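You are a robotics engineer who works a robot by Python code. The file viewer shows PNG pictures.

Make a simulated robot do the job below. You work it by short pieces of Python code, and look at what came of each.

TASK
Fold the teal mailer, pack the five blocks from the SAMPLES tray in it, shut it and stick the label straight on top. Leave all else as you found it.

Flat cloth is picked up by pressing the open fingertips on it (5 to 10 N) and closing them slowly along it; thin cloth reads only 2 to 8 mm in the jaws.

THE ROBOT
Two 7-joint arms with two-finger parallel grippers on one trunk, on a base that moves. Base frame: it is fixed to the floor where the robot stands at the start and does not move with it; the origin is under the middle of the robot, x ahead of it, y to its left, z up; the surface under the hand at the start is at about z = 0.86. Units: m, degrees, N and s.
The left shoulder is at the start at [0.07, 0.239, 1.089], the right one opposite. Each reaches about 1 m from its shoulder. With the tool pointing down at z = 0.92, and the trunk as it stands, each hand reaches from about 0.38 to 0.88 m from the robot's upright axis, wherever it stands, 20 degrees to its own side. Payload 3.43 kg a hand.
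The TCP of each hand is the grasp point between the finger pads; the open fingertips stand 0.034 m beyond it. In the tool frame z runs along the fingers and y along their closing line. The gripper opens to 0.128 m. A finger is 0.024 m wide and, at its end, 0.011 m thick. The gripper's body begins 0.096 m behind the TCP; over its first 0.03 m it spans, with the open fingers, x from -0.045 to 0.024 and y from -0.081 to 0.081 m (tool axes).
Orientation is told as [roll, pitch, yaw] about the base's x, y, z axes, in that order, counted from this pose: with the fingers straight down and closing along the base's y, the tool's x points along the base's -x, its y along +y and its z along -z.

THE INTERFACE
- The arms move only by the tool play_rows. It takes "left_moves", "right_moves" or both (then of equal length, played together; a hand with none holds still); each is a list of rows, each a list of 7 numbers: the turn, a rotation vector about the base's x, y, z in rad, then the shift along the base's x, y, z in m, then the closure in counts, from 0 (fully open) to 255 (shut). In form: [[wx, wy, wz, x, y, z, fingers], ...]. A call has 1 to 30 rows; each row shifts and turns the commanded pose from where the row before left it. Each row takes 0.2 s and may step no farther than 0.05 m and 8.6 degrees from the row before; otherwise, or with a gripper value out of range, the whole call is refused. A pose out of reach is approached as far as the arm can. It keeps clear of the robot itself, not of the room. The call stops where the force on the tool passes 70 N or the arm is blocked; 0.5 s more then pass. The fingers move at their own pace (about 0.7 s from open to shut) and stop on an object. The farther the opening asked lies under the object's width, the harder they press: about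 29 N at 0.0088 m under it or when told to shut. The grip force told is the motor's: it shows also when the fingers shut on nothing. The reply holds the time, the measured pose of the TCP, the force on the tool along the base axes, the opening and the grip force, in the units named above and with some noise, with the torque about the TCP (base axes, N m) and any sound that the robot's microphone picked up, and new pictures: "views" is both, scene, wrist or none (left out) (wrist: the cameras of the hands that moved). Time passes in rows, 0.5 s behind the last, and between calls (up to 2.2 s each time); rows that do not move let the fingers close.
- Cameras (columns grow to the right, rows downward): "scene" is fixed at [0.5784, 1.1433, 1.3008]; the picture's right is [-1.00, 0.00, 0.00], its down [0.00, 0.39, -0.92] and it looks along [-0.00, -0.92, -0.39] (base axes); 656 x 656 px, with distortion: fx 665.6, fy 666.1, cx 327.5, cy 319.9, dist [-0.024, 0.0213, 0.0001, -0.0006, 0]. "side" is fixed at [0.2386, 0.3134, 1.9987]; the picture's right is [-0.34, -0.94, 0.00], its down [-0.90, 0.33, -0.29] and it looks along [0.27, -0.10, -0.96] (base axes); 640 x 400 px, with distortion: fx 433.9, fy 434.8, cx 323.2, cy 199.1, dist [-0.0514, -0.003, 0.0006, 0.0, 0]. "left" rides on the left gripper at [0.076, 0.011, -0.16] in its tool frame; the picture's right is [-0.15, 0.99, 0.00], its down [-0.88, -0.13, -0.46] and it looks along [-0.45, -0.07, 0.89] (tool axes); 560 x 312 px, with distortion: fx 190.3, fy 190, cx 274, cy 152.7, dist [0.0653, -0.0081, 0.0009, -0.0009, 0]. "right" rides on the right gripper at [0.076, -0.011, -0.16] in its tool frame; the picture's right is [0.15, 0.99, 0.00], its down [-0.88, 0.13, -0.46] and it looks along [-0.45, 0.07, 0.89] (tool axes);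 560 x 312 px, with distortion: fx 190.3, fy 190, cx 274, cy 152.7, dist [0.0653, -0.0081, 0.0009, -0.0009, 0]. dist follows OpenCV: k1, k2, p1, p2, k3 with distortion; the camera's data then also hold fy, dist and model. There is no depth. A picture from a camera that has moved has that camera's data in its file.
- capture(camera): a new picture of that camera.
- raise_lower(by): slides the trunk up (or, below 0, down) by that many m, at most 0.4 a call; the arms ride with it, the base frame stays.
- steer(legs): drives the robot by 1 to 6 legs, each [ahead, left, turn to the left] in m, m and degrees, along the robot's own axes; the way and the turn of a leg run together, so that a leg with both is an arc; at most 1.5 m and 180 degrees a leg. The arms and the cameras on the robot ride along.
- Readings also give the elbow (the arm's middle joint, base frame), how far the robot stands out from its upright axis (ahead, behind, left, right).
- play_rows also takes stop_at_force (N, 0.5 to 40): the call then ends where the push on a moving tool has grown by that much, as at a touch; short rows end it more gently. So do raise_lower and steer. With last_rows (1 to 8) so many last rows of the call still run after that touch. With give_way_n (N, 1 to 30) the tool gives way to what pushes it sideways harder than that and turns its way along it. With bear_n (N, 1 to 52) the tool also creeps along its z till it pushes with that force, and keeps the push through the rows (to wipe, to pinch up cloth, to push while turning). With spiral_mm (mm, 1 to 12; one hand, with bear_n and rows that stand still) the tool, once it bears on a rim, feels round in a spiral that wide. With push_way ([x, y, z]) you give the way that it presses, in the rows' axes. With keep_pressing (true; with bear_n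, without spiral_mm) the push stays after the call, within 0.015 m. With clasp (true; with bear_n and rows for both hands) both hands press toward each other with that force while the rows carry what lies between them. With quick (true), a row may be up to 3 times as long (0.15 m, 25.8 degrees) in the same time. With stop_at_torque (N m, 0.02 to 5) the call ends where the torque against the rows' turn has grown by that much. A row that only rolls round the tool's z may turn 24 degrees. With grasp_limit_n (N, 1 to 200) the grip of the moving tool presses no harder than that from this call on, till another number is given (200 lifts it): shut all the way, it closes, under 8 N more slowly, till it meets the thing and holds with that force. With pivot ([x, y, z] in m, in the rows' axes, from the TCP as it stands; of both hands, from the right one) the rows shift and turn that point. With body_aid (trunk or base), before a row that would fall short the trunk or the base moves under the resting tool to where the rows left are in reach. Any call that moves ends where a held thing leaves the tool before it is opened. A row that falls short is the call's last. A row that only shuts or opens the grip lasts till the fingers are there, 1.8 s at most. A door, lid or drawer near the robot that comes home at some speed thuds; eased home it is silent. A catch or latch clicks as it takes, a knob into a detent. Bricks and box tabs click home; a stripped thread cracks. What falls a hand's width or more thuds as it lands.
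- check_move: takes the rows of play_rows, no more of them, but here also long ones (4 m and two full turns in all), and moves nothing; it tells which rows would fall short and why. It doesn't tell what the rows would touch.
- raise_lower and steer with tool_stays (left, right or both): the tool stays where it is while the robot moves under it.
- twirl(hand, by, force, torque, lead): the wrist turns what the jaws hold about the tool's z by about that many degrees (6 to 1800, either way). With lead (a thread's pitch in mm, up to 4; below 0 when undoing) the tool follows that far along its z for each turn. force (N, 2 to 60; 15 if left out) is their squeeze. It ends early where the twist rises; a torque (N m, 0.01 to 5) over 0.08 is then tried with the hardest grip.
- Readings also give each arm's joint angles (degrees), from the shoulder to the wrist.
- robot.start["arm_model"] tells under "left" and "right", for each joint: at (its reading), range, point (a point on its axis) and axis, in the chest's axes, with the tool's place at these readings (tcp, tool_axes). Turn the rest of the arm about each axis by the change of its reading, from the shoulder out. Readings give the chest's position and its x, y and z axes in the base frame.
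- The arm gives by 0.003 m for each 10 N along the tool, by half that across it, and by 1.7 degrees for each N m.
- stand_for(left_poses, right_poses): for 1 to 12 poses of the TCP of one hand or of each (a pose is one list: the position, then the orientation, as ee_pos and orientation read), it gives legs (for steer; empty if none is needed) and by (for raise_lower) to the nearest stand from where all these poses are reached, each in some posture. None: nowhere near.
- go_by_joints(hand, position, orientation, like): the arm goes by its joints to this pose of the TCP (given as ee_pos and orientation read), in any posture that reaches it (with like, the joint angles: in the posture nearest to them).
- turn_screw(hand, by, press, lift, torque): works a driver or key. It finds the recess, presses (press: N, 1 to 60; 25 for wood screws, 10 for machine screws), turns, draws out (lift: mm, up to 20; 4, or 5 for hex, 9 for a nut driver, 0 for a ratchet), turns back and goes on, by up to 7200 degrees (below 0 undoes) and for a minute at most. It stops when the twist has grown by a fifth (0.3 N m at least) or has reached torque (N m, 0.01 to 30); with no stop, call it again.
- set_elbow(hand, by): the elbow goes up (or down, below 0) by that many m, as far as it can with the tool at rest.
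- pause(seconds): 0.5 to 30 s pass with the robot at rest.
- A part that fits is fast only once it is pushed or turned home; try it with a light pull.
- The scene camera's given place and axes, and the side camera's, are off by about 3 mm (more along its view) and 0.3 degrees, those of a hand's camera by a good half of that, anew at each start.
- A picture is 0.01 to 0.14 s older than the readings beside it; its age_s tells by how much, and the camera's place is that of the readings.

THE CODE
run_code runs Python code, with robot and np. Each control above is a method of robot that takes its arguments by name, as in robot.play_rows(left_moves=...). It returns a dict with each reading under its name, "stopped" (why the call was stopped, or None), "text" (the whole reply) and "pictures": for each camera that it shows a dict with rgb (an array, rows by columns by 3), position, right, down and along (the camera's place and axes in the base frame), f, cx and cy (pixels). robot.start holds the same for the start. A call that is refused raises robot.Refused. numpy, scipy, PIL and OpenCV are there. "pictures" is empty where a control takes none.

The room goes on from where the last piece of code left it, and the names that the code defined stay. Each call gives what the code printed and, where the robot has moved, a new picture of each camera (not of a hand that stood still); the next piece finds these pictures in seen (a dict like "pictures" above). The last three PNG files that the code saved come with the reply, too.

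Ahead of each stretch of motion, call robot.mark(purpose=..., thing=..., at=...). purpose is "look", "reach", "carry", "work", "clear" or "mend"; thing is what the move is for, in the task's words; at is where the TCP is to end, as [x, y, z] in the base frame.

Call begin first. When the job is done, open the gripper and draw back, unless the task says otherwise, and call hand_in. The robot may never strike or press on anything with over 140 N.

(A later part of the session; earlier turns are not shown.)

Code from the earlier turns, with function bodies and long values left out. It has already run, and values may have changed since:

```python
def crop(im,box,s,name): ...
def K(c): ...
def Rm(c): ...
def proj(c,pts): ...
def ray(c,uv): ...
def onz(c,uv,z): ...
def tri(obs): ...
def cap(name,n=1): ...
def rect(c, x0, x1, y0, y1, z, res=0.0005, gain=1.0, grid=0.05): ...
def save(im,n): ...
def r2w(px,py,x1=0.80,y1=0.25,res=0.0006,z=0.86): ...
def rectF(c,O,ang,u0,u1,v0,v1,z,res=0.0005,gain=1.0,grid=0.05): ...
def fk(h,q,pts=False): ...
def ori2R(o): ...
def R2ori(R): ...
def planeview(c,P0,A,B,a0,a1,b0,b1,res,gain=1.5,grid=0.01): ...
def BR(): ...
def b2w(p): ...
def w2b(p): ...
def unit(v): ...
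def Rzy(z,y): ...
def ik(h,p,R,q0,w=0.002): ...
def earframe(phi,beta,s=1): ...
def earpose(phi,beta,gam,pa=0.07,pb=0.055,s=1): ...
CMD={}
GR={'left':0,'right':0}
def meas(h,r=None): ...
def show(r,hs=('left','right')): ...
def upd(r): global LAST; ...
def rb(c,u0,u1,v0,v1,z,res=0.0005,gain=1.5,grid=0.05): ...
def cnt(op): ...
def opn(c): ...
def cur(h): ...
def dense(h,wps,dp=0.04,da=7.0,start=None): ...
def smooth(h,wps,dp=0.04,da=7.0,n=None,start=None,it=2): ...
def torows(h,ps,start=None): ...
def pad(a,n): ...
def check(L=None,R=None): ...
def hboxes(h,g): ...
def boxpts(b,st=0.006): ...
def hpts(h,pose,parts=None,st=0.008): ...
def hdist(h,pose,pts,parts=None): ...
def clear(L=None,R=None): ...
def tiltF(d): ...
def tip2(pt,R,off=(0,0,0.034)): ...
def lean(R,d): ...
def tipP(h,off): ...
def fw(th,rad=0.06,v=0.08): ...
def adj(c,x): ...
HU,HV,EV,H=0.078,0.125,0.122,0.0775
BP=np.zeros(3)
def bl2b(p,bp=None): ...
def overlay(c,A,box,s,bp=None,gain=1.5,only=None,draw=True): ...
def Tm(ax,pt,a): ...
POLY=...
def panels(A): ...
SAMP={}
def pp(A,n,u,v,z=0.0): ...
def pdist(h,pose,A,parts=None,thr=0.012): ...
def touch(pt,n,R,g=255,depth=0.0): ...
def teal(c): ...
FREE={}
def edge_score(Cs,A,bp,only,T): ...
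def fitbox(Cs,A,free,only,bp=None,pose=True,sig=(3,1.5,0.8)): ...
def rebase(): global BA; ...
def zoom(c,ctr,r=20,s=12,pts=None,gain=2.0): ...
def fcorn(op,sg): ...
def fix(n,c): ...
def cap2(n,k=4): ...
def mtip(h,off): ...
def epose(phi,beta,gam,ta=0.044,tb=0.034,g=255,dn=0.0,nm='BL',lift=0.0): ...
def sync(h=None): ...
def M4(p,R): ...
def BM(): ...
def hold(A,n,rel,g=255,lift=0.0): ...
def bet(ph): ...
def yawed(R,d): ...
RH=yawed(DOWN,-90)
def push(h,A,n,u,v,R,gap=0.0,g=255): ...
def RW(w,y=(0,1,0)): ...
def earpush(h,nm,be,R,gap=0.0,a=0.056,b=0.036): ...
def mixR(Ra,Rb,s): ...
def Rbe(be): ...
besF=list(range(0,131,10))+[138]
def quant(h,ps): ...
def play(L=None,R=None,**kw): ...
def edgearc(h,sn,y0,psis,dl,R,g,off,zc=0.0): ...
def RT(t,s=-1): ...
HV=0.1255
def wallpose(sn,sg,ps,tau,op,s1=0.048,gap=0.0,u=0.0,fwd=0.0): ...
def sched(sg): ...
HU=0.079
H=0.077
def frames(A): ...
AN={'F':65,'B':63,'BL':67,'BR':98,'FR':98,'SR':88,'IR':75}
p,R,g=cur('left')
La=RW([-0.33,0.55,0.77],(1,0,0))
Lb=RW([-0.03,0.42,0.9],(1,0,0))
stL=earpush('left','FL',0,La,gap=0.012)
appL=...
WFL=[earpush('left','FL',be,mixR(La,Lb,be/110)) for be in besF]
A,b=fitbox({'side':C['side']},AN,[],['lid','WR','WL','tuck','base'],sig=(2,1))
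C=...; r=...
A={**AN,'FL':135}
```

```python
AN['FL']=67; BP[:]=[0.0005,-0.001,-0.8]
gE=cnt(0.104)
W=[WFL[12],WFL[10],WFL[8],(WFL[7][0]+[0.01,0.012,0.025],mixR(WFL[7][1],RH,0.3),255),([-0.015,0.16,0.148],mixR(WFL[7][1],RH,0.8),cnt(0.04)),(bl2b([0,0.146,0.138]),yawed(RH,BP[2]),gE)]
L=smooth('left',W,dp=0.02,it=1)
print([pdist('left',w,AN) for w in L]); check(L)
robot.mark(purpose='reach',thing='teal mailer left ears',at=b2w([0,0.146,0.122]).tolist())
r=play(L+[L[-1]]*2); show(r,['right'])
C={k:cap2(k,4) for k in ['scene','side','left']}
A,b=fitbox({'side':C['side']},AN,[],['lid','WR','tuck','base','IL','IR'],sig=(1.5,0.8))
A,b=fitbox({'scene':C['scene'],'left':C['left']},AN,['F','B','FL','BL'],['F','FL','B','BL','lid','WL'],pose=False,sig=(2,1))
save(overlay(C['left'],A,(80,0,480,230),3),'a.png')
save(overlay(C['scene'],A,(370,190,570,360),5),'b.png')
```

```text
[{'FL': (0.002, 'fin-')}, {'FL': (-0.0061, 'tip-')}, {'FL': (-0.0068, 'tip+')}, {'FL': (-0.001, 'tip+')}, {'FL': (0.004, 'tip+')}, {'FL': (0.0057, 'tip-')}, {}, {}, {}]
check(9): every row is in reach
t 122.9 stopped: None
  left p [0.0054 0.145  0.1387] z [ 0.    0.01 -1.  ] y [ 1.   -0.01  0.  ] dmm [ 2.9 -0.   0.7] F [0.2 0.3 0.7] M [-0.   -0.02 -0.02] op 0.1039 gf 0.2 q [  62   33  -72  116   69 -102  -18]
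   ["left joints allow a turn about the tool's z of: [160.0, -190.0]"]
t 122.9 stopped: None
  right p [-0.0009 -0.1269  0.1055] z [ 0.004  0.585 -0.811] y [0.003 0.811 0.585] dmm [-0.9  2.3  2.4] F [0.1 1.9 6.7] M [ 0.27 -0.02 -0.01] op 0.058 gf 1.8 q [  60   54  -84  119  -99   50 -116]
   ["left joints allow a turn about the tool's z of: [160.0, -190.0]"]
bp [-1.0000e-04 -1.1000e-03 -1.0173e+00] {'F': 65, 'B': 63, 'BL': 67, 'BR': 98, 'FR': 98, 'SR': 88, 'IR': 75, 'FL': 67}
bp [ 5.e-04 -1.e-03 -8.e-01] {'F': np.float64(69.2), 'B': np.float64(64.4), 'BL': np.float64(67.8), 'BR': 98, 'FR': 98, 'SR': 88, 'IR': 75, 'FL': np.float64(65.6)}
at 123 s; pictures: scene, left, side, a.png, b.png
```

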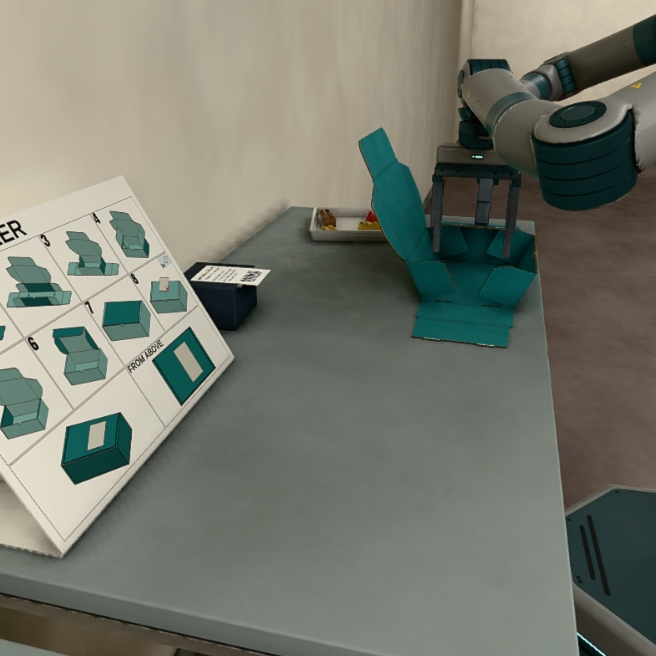

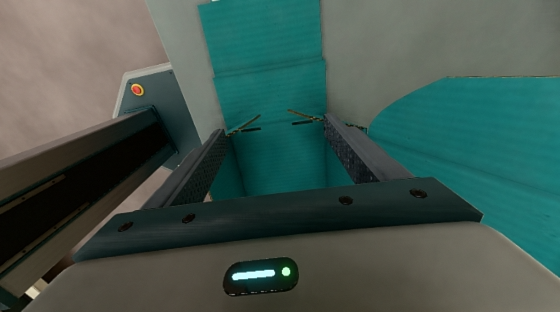

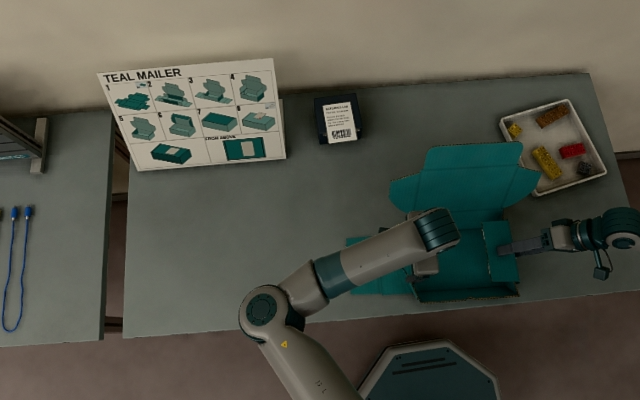

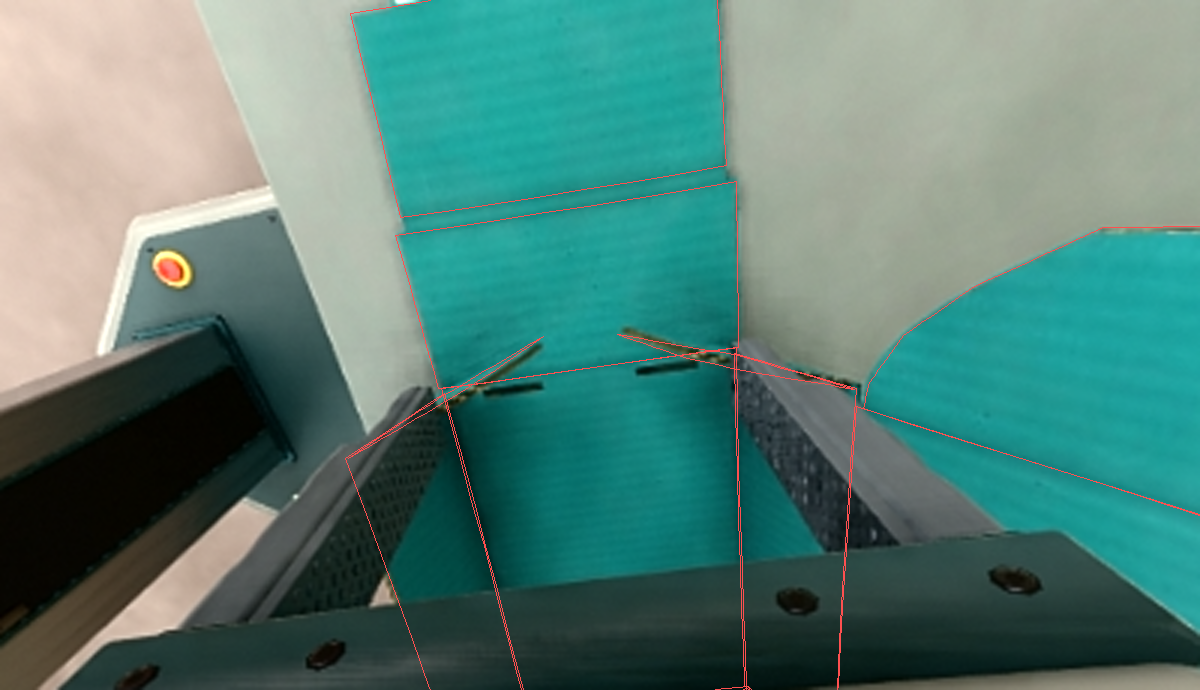

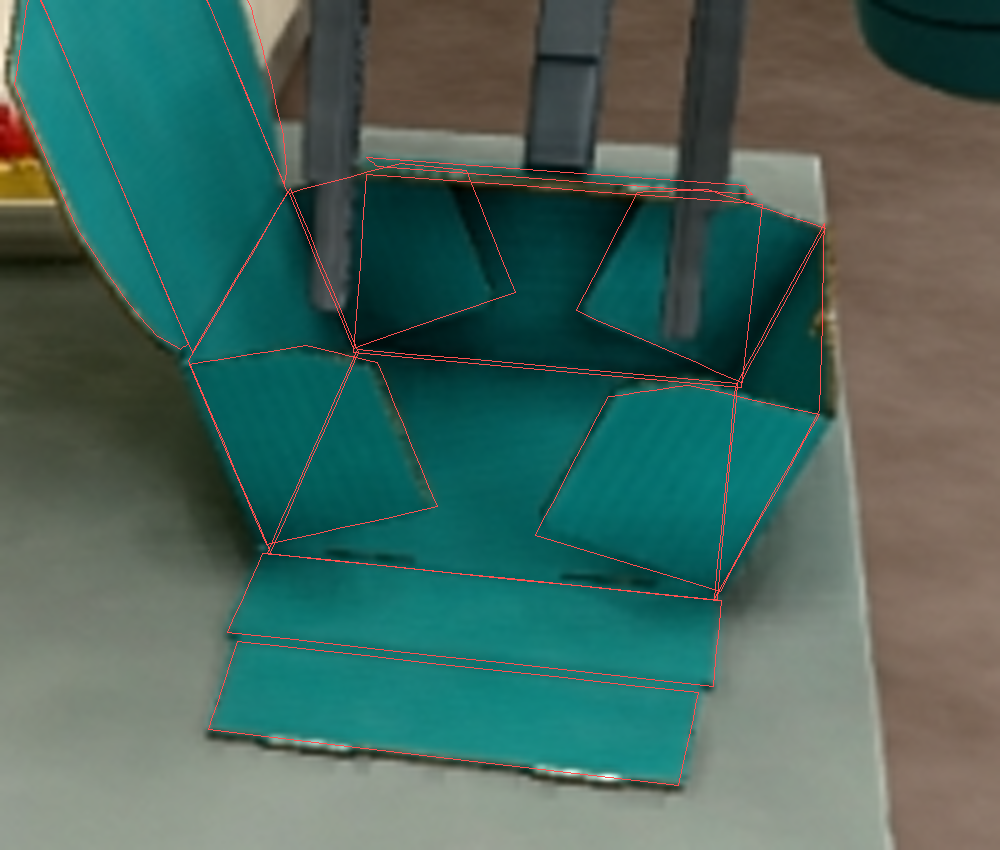

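```python
BP[:]=[0.0003,-0.001,-0.85]
AN.update(F=66.5,B=63.8,FL=66,BL=67.5)
def eartop(A,nm,a=0.057):
    b=np.interp(a,[0,0.05,0.075],[0.0755,0.072,0.060]); d=1 if nm[0]=='B' else -1; s=1 if nm[1]=='L' else -1
    return pp(A,nm,d*(HU+b),s*(EV+a),0.0015)[0]
RE=yawed(RH,BP[2])
def earpress(A,dz=0.0):
    f,b=eartop(A,'FL'),eartop(A,'BL'); m=0.5*(f+b); op=np.linalg.norm((b-f)[:2])-0.018
    return (m+[0,0,0.034+dz],RE,cnt(op))
w0=earpress(AN); print(w0[0].round(4),opn(w0[2]),eartop(AN,'FL').round(4),eartop(AN,'BL').round(4))
CMD['left']=meas('left')
L=dense('left',[(w0[0]+[0,0,0.007],RE,gE),(w0[0]+[0,0,-0.005],RE,gE,5)])
robot.mark(purpose='work',thing='teal mailer left ears',at=b2w(w0[0]).tolist())
r=play(L,stop_at_force=4); show(r,['right'])
C={k:cap2(k,3) for k in ['scene','left']}
save(overlay(C['left'],AN,(180,50,380,180),6),'a.png')
save(overlay(C['scene'],AN,(370,190,570,360),5),'b.png')
```

```text
[0.0042 0.1439 0.1202] 0.10303711029976957 [-0.0563  0.1455  0.0856] [0.0647 0.1423 0.0868]
t 124.9 stopped: stopped in row 6 (left hand): the force on the tool changed by as much as was asked; the commanded pose now lies on the row's line, as far along as the tool got
  left p [0.0028 0.1456 0.1197] z [ 0.  0. -1.] y [ 1.   -0.01  0.  ] dmm [-1.3  1.7  4.5] F [0.1 0.4 1.1] M [0.01 0.03 0.03] op 0.1039 gf 0.0 q [  60   33  -72  115   67 -100  -19]
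   ["left joints allow a turn about the tool's z of: [160.0, -200.0]", "stopped in row 6 (left hand): the force on the tool changed by as much as was asked; the commanded pose now lies on the row's line, as far along as the tool got"]
t 124.9 stopped: stopped in row 6 (left hand): the force on the tool changed by as much as was asked; the commanded pose now lies on the row's line, as far along as the tool got
  right p [ 0.0003 -0.1278  0.1054] z [ 0.01   0.588 -0.809] y [0.005 0.809 0.588] dmm [0.3 1.4 2.3] F [-0.4 -1.2  1.7] M [ 0.05  0.05 -0.02] op 0.0576 gf 0.0 q [  60   54  -84  119  -99   50 -116]
   ["left joints allow a turn about the tool's z of: [160.0, -200.0]", "stopped in row 6 (left hand): the force on the tool changed by as much as was asked; the commanded pose now lies on the row's line, as far along as the tool got"]
at 125 s; pictures: scene, left, side, a.png, b.png
```

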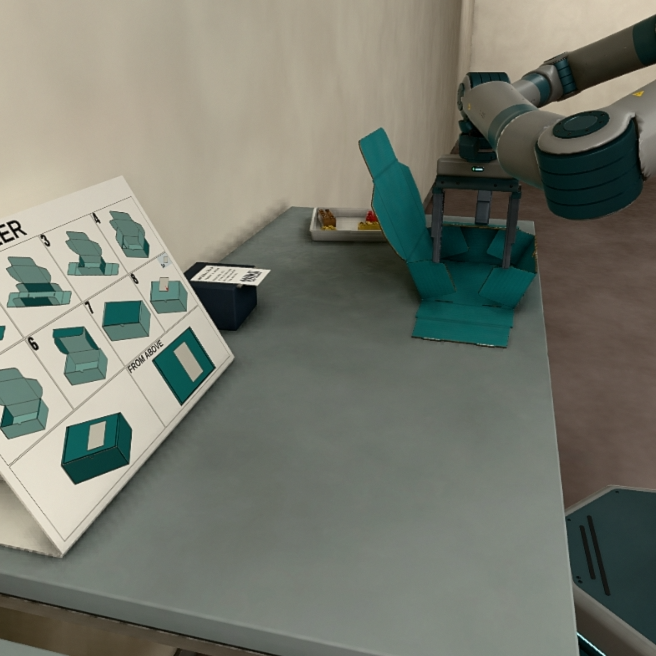

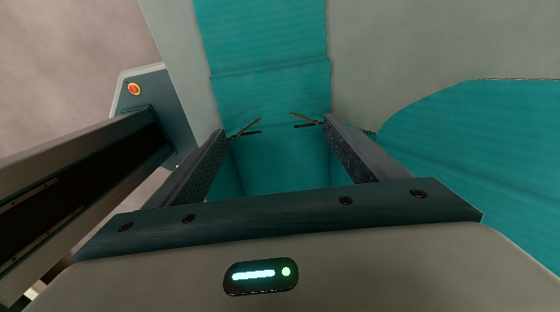

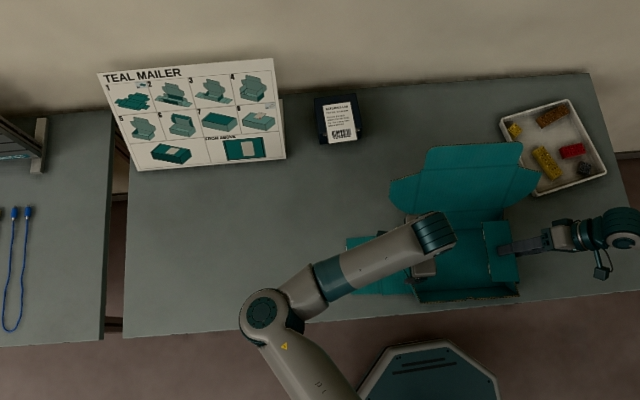

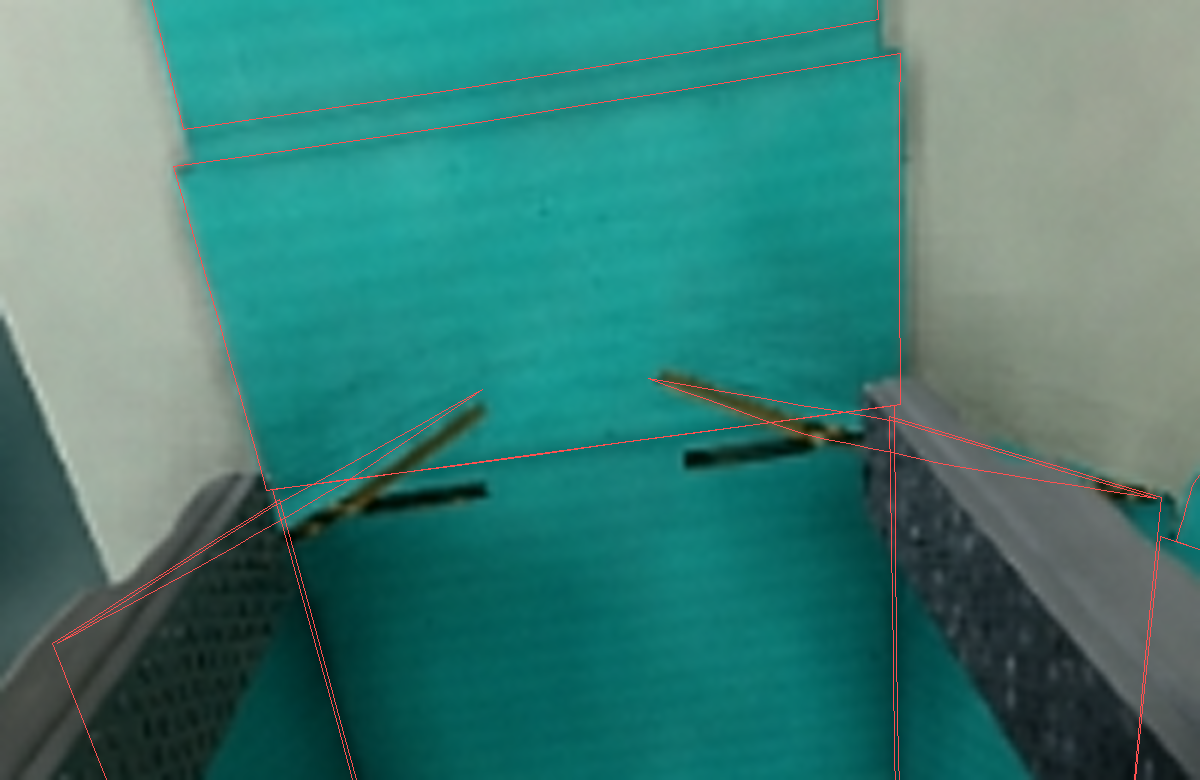

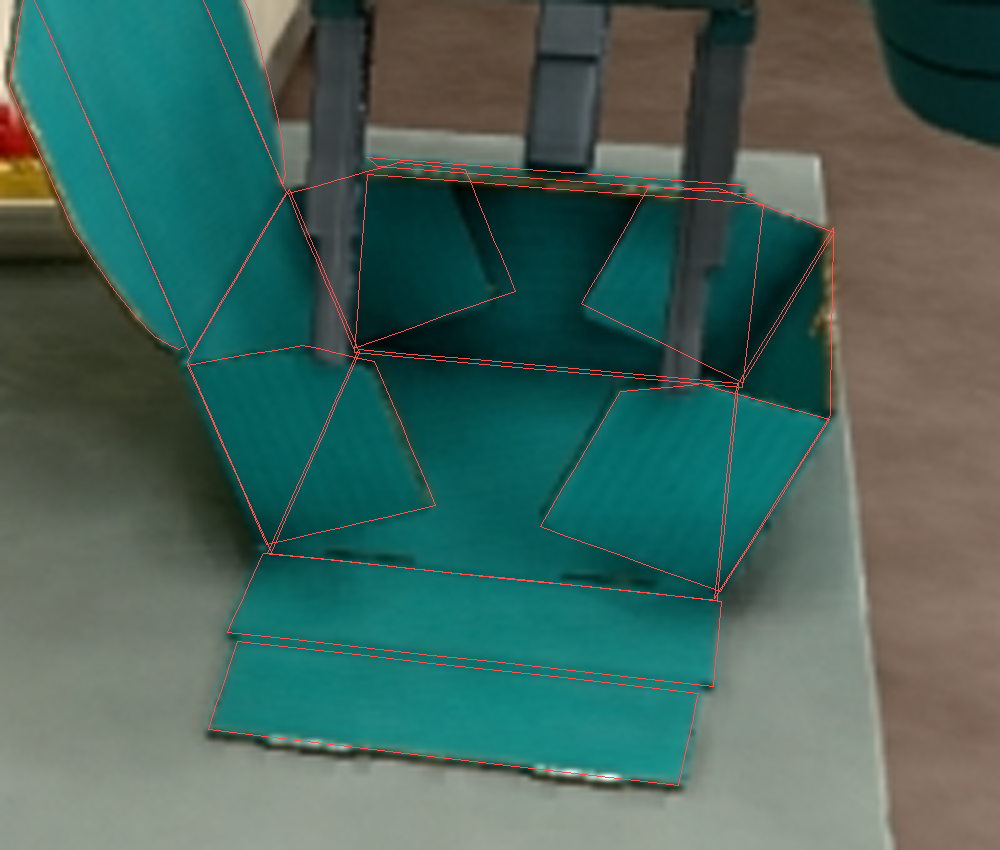

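```python
CMD['left']=meas('left'); sync('right'); p,R,g=cur('left')
L=[(p+[0,0,-0.0015],R,g),(p+[0,0,-0.003],R,g)]
r=play(L+[L[-1]]*2)
Fz=r['left_ft_force'][2]; ex=np.clip((9-Fz)*0.0003,-0.002,0.003); print('extra',ex)
off=(cur('left')[0]-[0,0,ex])-w0[0]; print(off)
def Aof(t,fe=87.5): return {**AN,'F':66.5+(fe-66.5)*t,'B':63.8+(fe-63.8)*t,'FL':66+(94-66)*t,'BL':67.5+(94-67.5)*t}
TS=np.linspace(0,1,15)[1:]
L=[(earpress(Aof(t))[0]+off*[1-0.0*t,1-t,1],RE,earpress(Aof(t))[2]) for t in TS]
L=[(cur('left')[0]-[0,0,ex],RE,g)]+L
print([(w[0].round(3).tolist(),round(opn(w[2]),3)) for w in L[::3]]); clear(L); check(L)
robot.mark(purpose='work',thing='teal mailer front and back walls',at=b2w(L[-1][0]).tolist())
r=play(L[:8]); show(r,['right'])
C={k:cap2(k,2) for k in ['scene','left']}
save(overlay(C['left'],Aof(0.5),(180,50,380,180),6),'a.png')
save(overlay(C['scene'],Aof(0.5),(370,190,570,360),5),'b.png')
```

```text
t 125.8 stopped: None
  left p [0.0027 0.1454 0.1193] z [ 0.002 -0.    -1.   ] y [ 1.    -0.01   0.002] dmm [-0.2 -0.2  2.6] F [1.9 0.3 5.2] M [-0.02  0.07 -0.03] op 0.1038 gf 0.1 q [  60   33  -72  115   67 -100  -19]
   ["left joints allow a turn about the tool's z of: [160.0, -200.0]"]
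extra 0.00114
[-0.00134059  0.00166869 -0.00463157]
[([0.003, 0.146, 0.116], 0.104), ([0.002, 0.14, 0.114], 0.085), ([0.002, 0.134, 0.112], 0.069), ([0.001, 0.128, 0.109], 0.054), ([0.001, 0.122, 0.105], 0.04)]
hand-hand (0.1773, 'body') row 14 lowest body {'left': np.float64(0.198), 'right': np.float64(0.135)}
check(15): every row is in reach
t 127.8 stopped: None
  left p [0.0018 0.1317 0.1143] z [-0.003  0.004 -1.   ] y [ 1.    -0.019 -0.003] dmm [-0.  -0.2  3. ] F [0.4 2.  7.5] M [ 0.07  0.16 -0.01] op 0.0622 gf 0.0 q [  60   32  -73  114   67 -100  -18]
   ["left joints allow a turn about the tool's z of: [160.0, -200.0]"]
t 127.8 stopped: None
  right p [ 0.0002 -0.1281  0.1057] z [ 0.009  0.586 -0.81 ] y [0.006 0.81  0.586] dmm [-0.2 -0.7  0.8] F [ 0.3 -1.1  2.2] M [ 0.07 -0.01 -0.04] op 0.0571 gf 0.2 q [  60   54  -84  119  -99   50 -116]
   ["left joints allow a turn about the tool's z of: [160.0, -200.0]"]
at 128 s; pictures: scene, left, side, a.png, b.png
```

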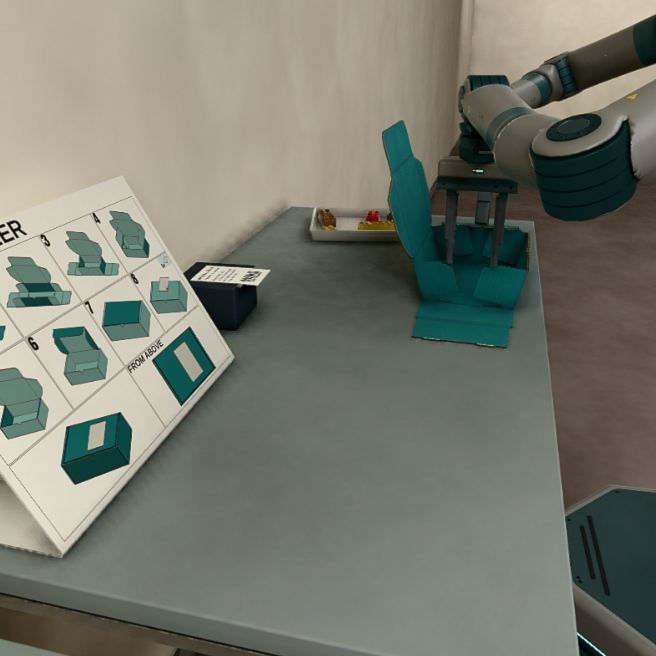

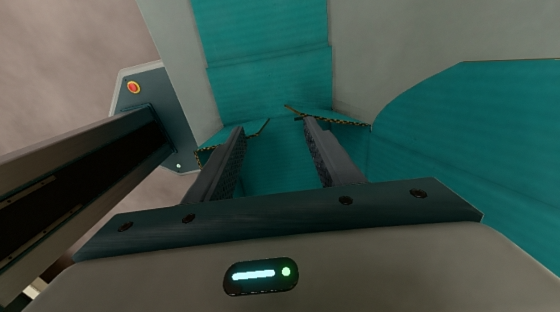

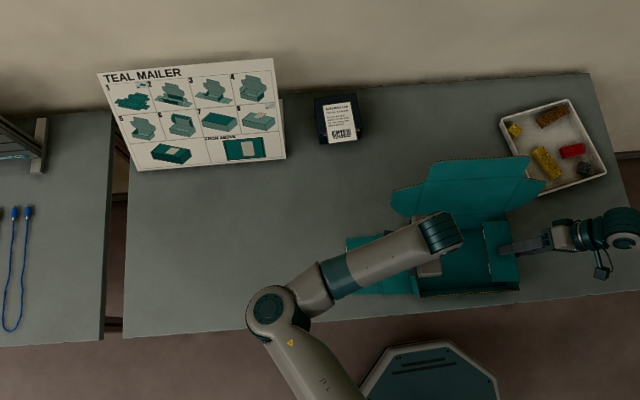

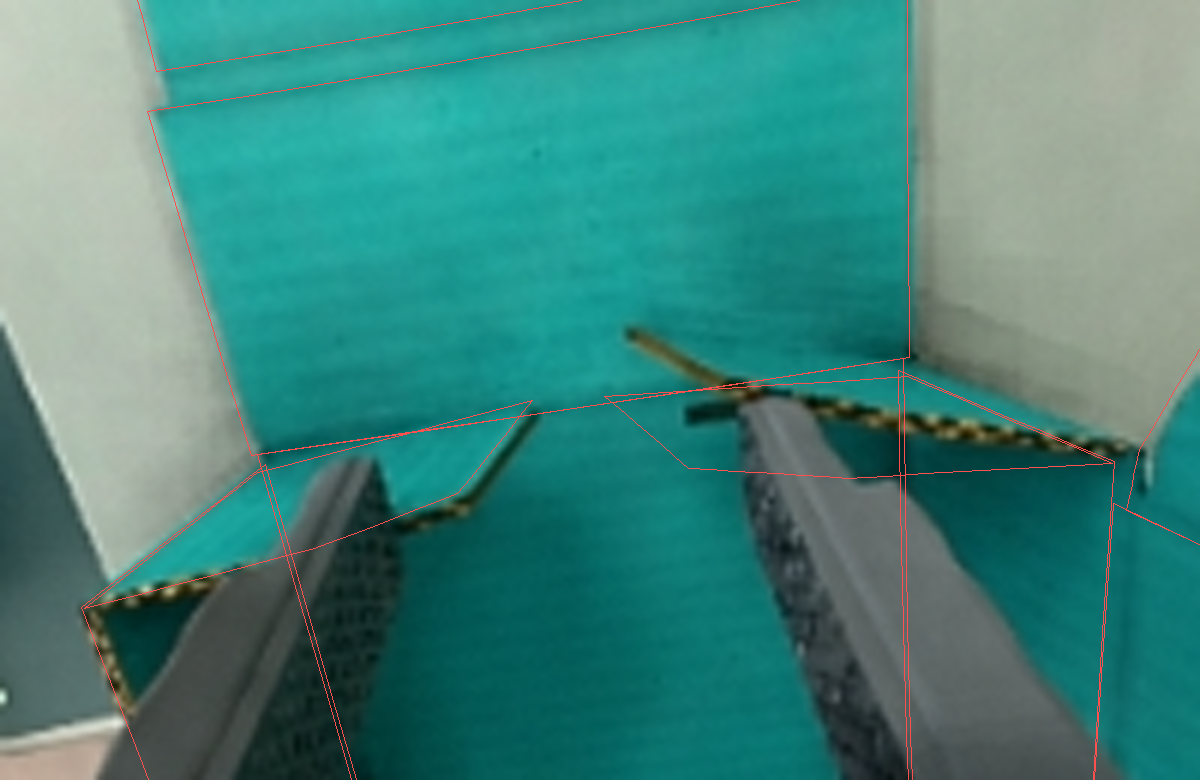

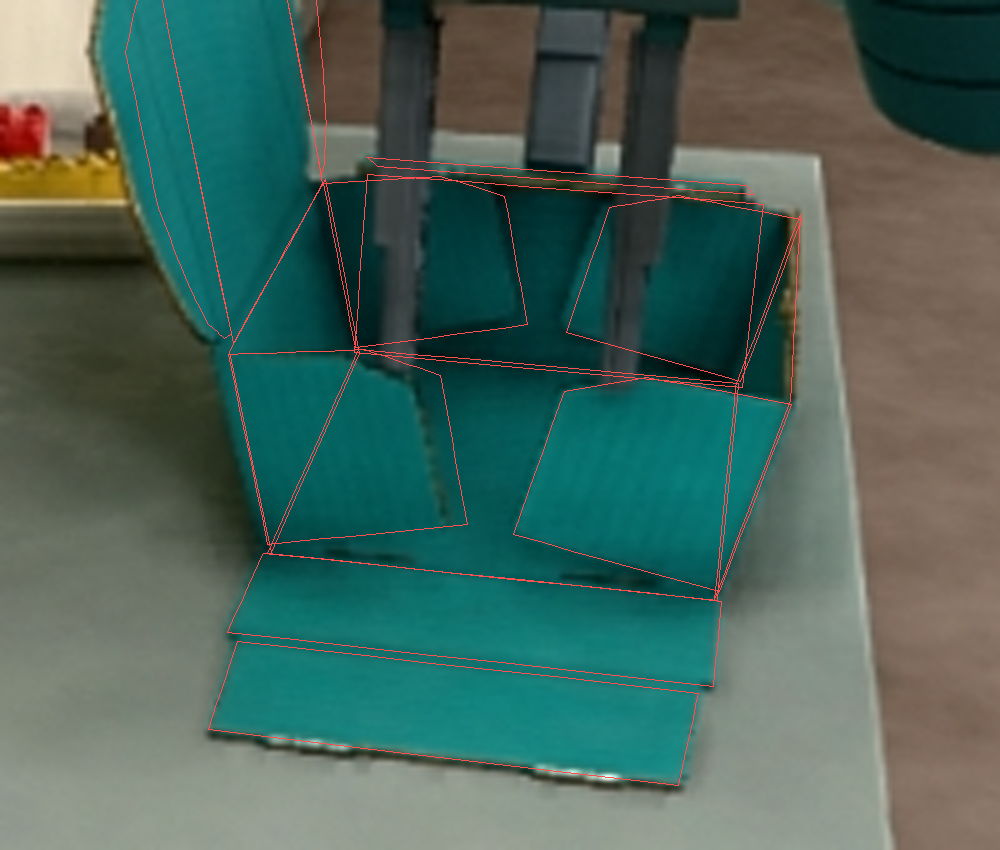

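```python
p,R,g=cur('left')
Lr=[(w[0]+[0,0.003*k/5,0.0045*k/5],RE,w[2]) for k,w in zip(range(1,6),[L[6],L[5],L[4],L[3],L[2]])]
Lr+=[(Lr[-1][0]+[0,0.002,0.005],RE,cnt(0.099))]
robot.mark(purpose='mend',thing='teal mailer left ears',at=b2w(Lr[-1][0]).tolist())
r=play(Lr+[Lr[-1]]*2); show(r,['right'])
C={k:cap2(k,4) for k in ['scene','left']}
A,b=fitbox({'scene':C['scene'],'left':C['left']},{**AN,'F':69,'B':67},['F','B','FL','BL'],['F','FL','B','BL','lid','WL'],pose=False,sig=(2,1))
save(overlay(C['left'],A,(180,50,400,180),6),'a.png')
save(overlay(C['scene'],A,(370,190,570,360),5),'b.png')
```

```text
t 129.5 stopped: None
  left p [0.0006 0.1444 0.1242] z [-0.002 -0.002 -1.   ] y [ 1.    -0.016 -0.002] dmm [-1.9 -2.3 -0.2] F [-0.5 -0.3 -0.9] M [0.02 0.01 0.01] op 0.0987 gf 0.0 q [  60   34  -72  116   68 -100  -19]
   ["left joints allow a turn about the tool's z of: [160.0, -200.0]"]
t 129.5 stopped: None
  right p [-0.0002 -0.1278  0.1056] z [ 0.006  0.586 -0.81 ] y [0.006 0.81  0.586] dmm [-0.6 -0.4  0.7] F [-0.6 -0.8  1.8] M [-0.   -0.02  0.  ] op 0.0573 gf 0.6 q [  60   54  -84  119  -99   50 -116]
   ["left joints allow a turn about the tool's z of: [160.0, -200.0]"]
bp [ 3.0e-04 -1.0e-03 -8.5e-01] {'F': np.float64(75.3), 'B': np.float64(75.0), 'BL': np.float64(65.0), 'BR': 98, 'FR': 98, 'SR': 88, 'IR': 75, 'FL': np.float64(64.9)}
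at 130 s; pictures: scene, left, side, a.png, b.png
```

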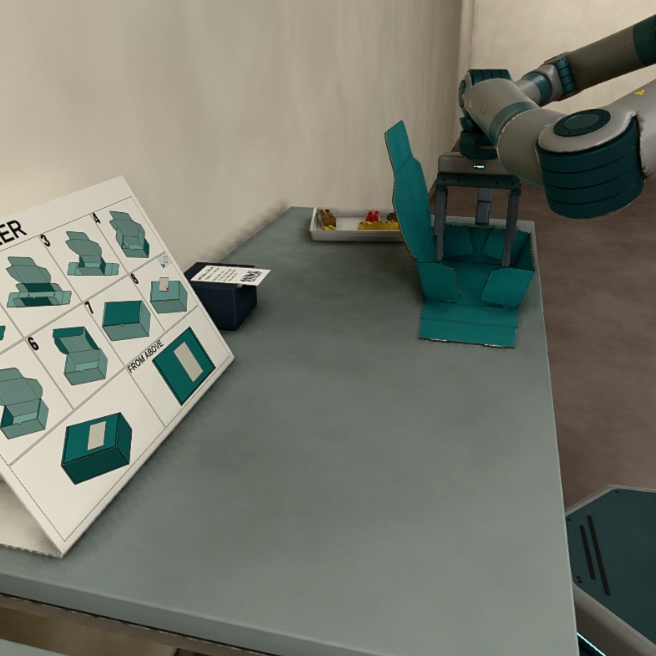

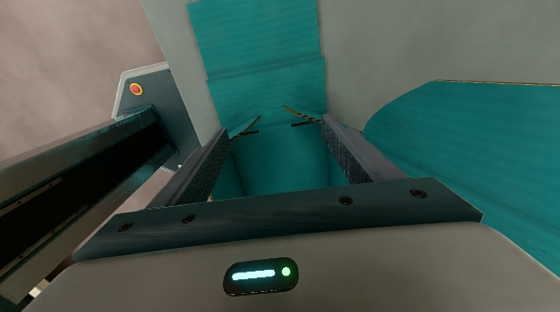

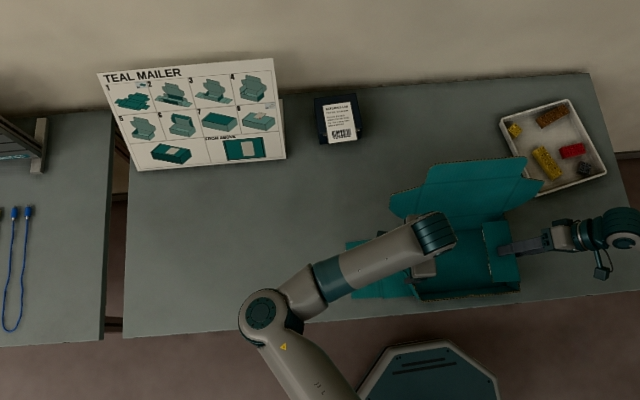

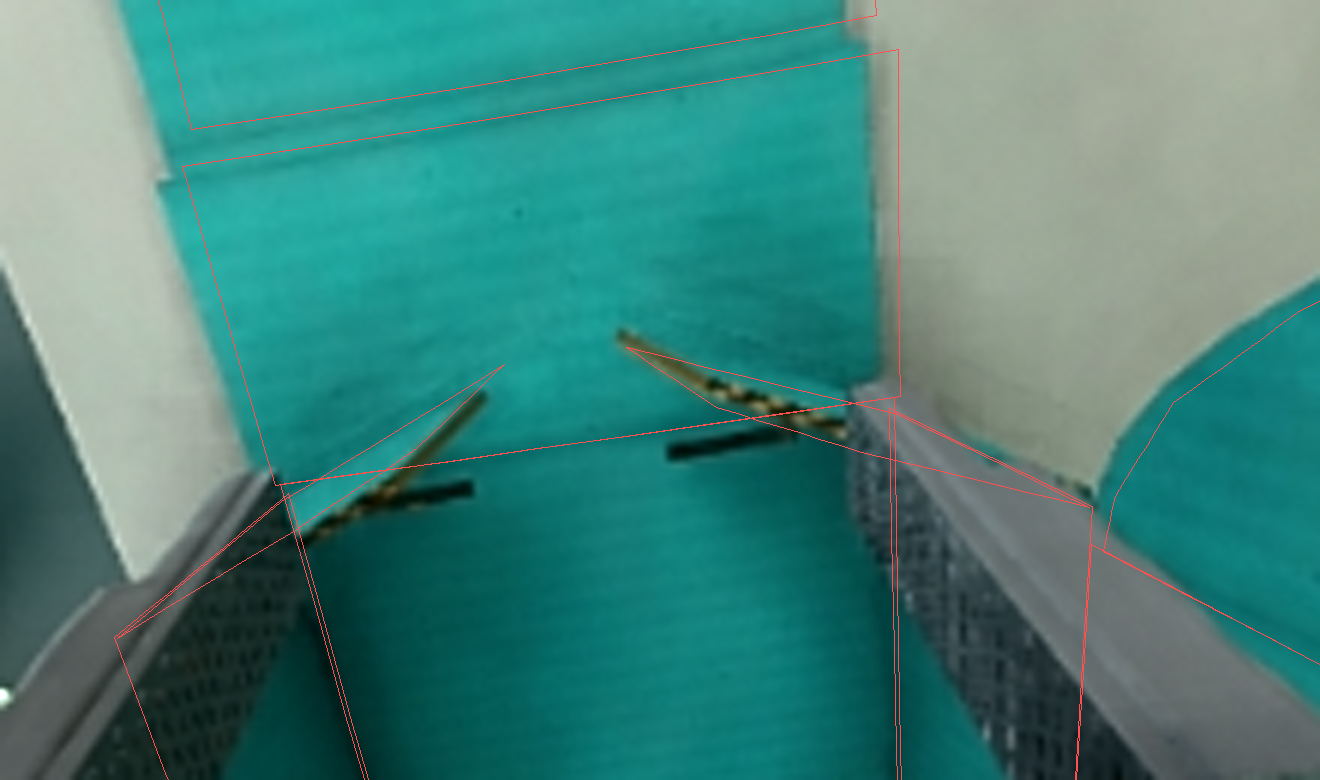

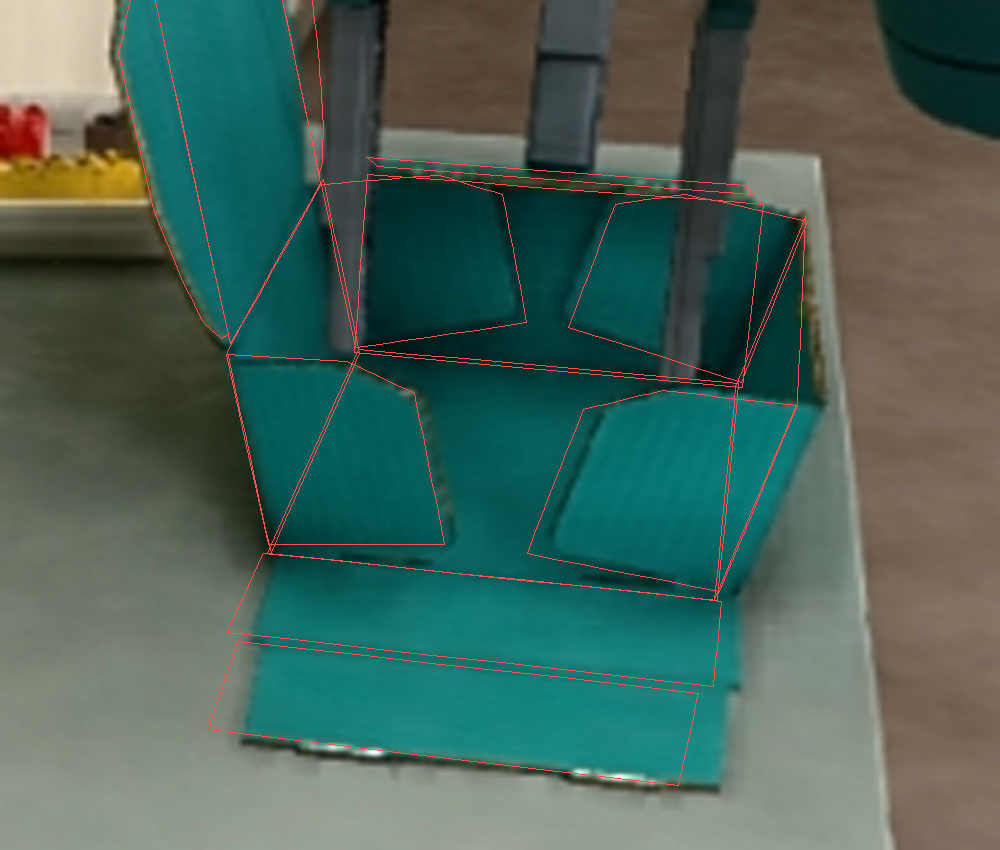

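```python
C={k:cap2(k,4) for k in ['scene','left','side','right']}
A={**AN,'F':74,'B':73,'FL':66,'BL':65}
A,b=fitbox({'scene':C['scene'],'left':C['left']},A,[],['IL','SL'],bp=[-0.003,-0.001,0.9],sig=(2,1)); BP[:]=b
A,b=fitbox({'scene':C['scene'],'left':C['left'],'side':C['side']},A,['F','B','FL','BL'],['IL','SL','F','FL','B','BL','lid','WL'],sig=(1.5,0.8)); BP[:]=b
save(overlay(C['left'],A,(180,50,400,180),6),'a.png')
save(overlay(C['scene'],A,(370,190,570,360),5),'b.png')
save(overlay(C['right'],A,(150,0,550,230),3),'c.png')
```

```text
bp [ 9.0000e-04 -2.6000e-03  1.4748e+00] {'F': 74, 'B': 73, 'BL': 65, 'BR': 98, 'FR': 98, 'SR': 88, 'IR': 75, 'FL': 66}
bp [-0.0022 -0.0023  0.7228] {'F': np.float64(77.0), 'B': np.float64(72.9), 'BL': np.float64(62.5), 'BR': 98, 'FR': 98, 'SR': 88, 'IR': 75, 'FL': np.float64(65.8)}
at 130 s; pictures: a.png, b.png, c.png
```

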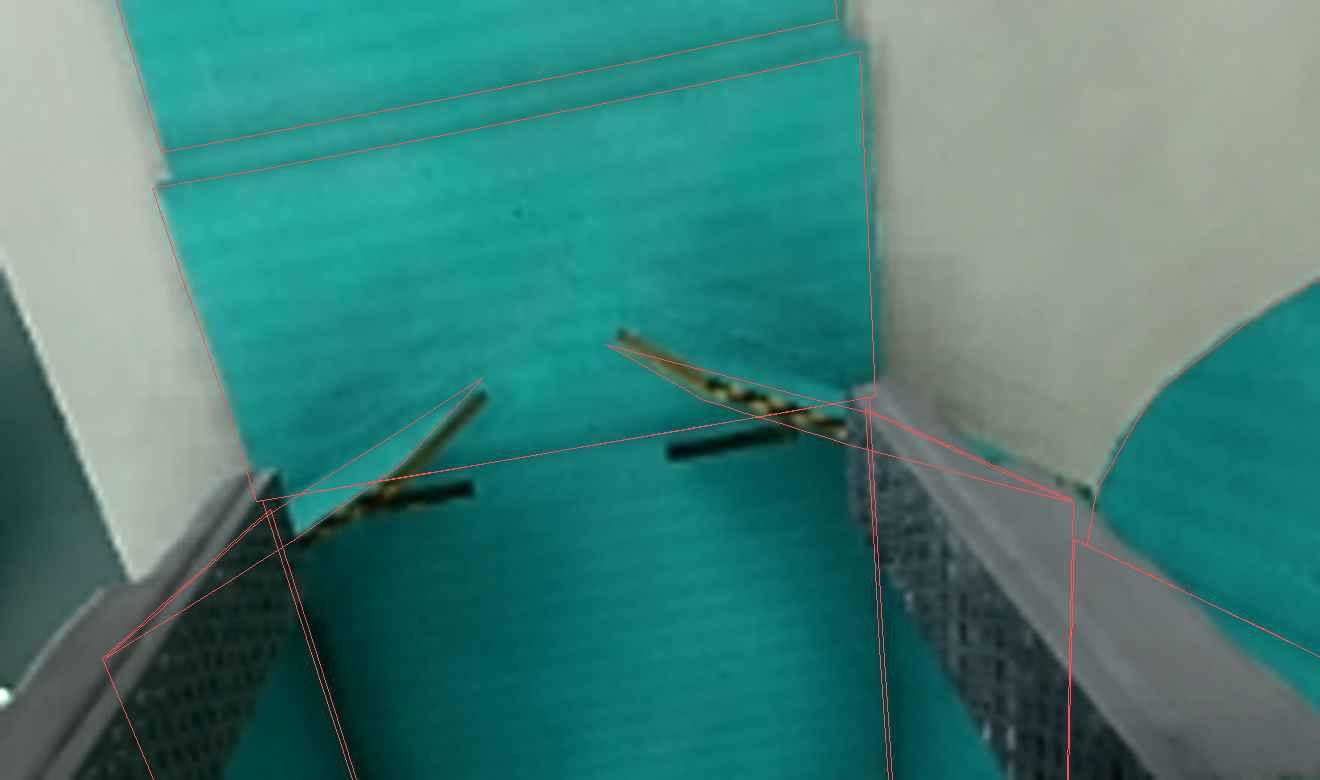

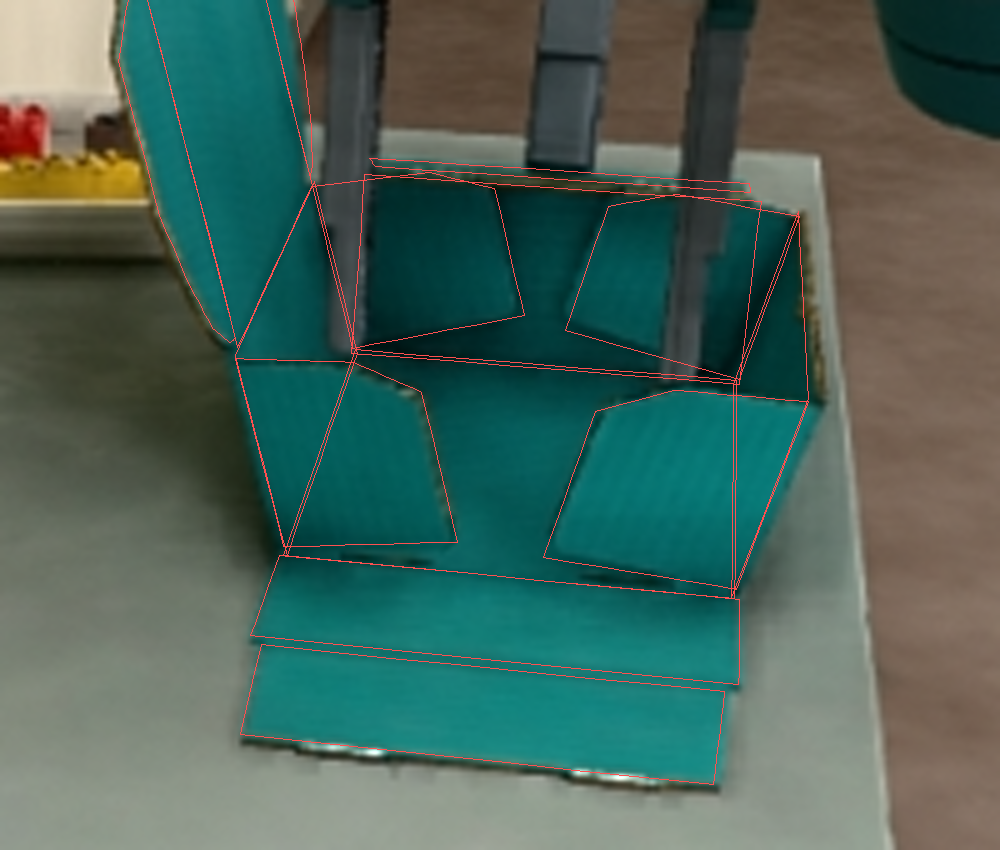

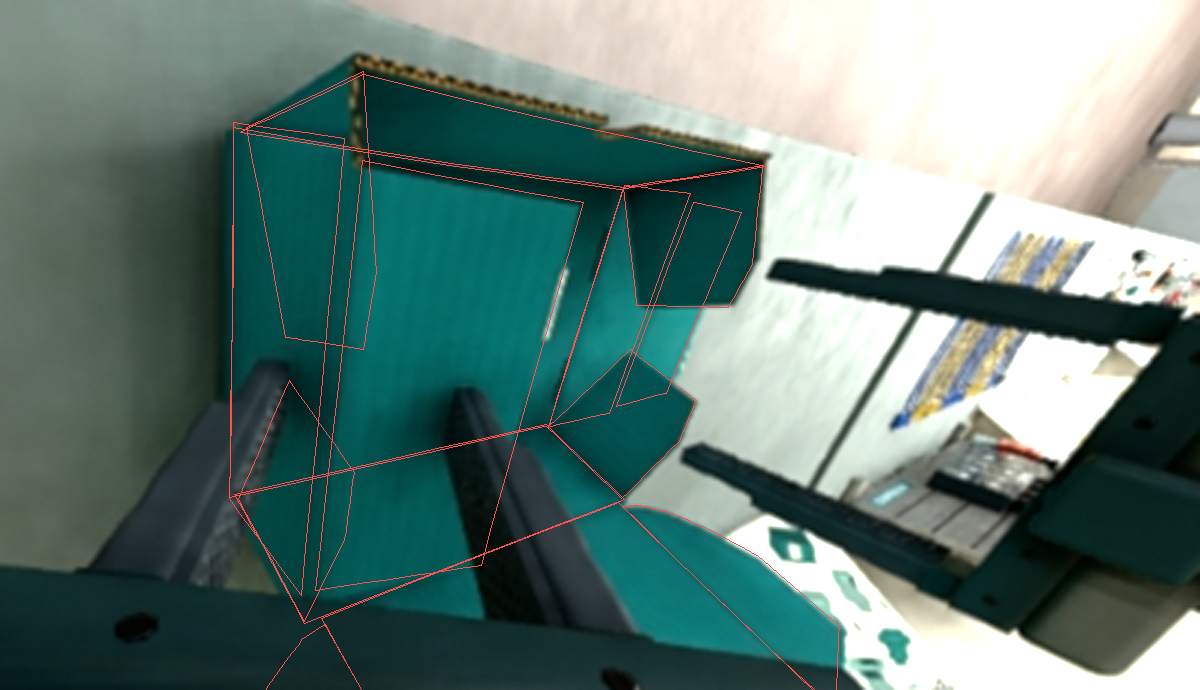

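```python
BP[:]=[-0.0015,-0.002,0.8]
AN.update(F=75,B=73.5,FL=67,BL=63)
RE=yawed(RH,BP[2])
def earpress(A,dz=0.0):
    f,b=eartop(A,'FL',0.05),eartop(A,'BL',0.05); m=0.5*(f+b); op=np.linalg.norm((b-f)[:2])-0.011
    return (m+[0,0.002,0.034+dz],RE,cnt(op))
w0=earpress(AN); print(w0[0].round(4),opn(w0[2]),eartop(AN,'FL',0.05).round(4),eartop(AN,'BL',0.05).round(4))
CMD['left']=meas('left'); g=GR['left']
L=[(w0[0]+[0,0,0.004],RE,g),(w0[0]+[0,0,0.001],RE,g),(w0[0]+[0,0,-0.002],RE,g),(w0[0]+[0,0,-0.005],RE,g)]
robot.mark(purpose='work',thing='teal mailer left ears',at=b2w(w0[0]).tolist())
r=play(L+[L[-1]]*3); show(r,['right'])
def share(r):
    F=np.array(r['left_ft_force'])@BR(); M=np.array(r['left_moment'])@BR(); d=(M[1]+0.034*F[0])/(r['left_opening']/2+0.005)
    return round((F[2]+d)/2,1),round((F[2]-d)/2,1)
print('front,back',share(r))
C={k:cap2(k,3) for k in ['scene','left']}
save(overlay(C['left'],AN,(180,50,400,180),6),'a.png')
save(overlay(C['scene'],AN,(370,190,570,360),5),'b.png')
```

```text
[-0.0017  0.1436  0.1175] 0.0993626421134315 [-0.0568  0.1392  0.0834] [0.0534 0.1439 0.0836]
t 131.0 stopped: None
  left p [0.     0.1445 0.1174] z [ 0.007  0.002 -1.   ] y [1.    0.011 0.007] dmm [1.7 0.9 4.9] F [-0.7  0.7  7.8] M [-0.02  0.08 -0.02] op 0.0985 gf 0.0 q [  60   34  -72  115   66 -100  -18]
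   ["left joints allow a turn about the tool's z of: [160.0, -200.0]"]
t 131.0 stopped: None
  right p [-1.000e-04 -1.280e-01  1.056e-01] z [ 0.008  0.586 -0.81 ] y [0.005 0.81  0.586] dmm [-0.5 -0.6  0.7] F [ 0.4 -0.9  1.8] M [ 0.09 -0.    0.  ] op 0.0573 gf 0.6 q [  60   54  -84  119  -99   50 -116]
   ["left joints allow a turn about the tool's z of: [160.0, -200.0]"]
front,back (np.float64(4.4), np.float64(3.4))
at 131 s; pictures: scene, left, side, a.png, b.png
```

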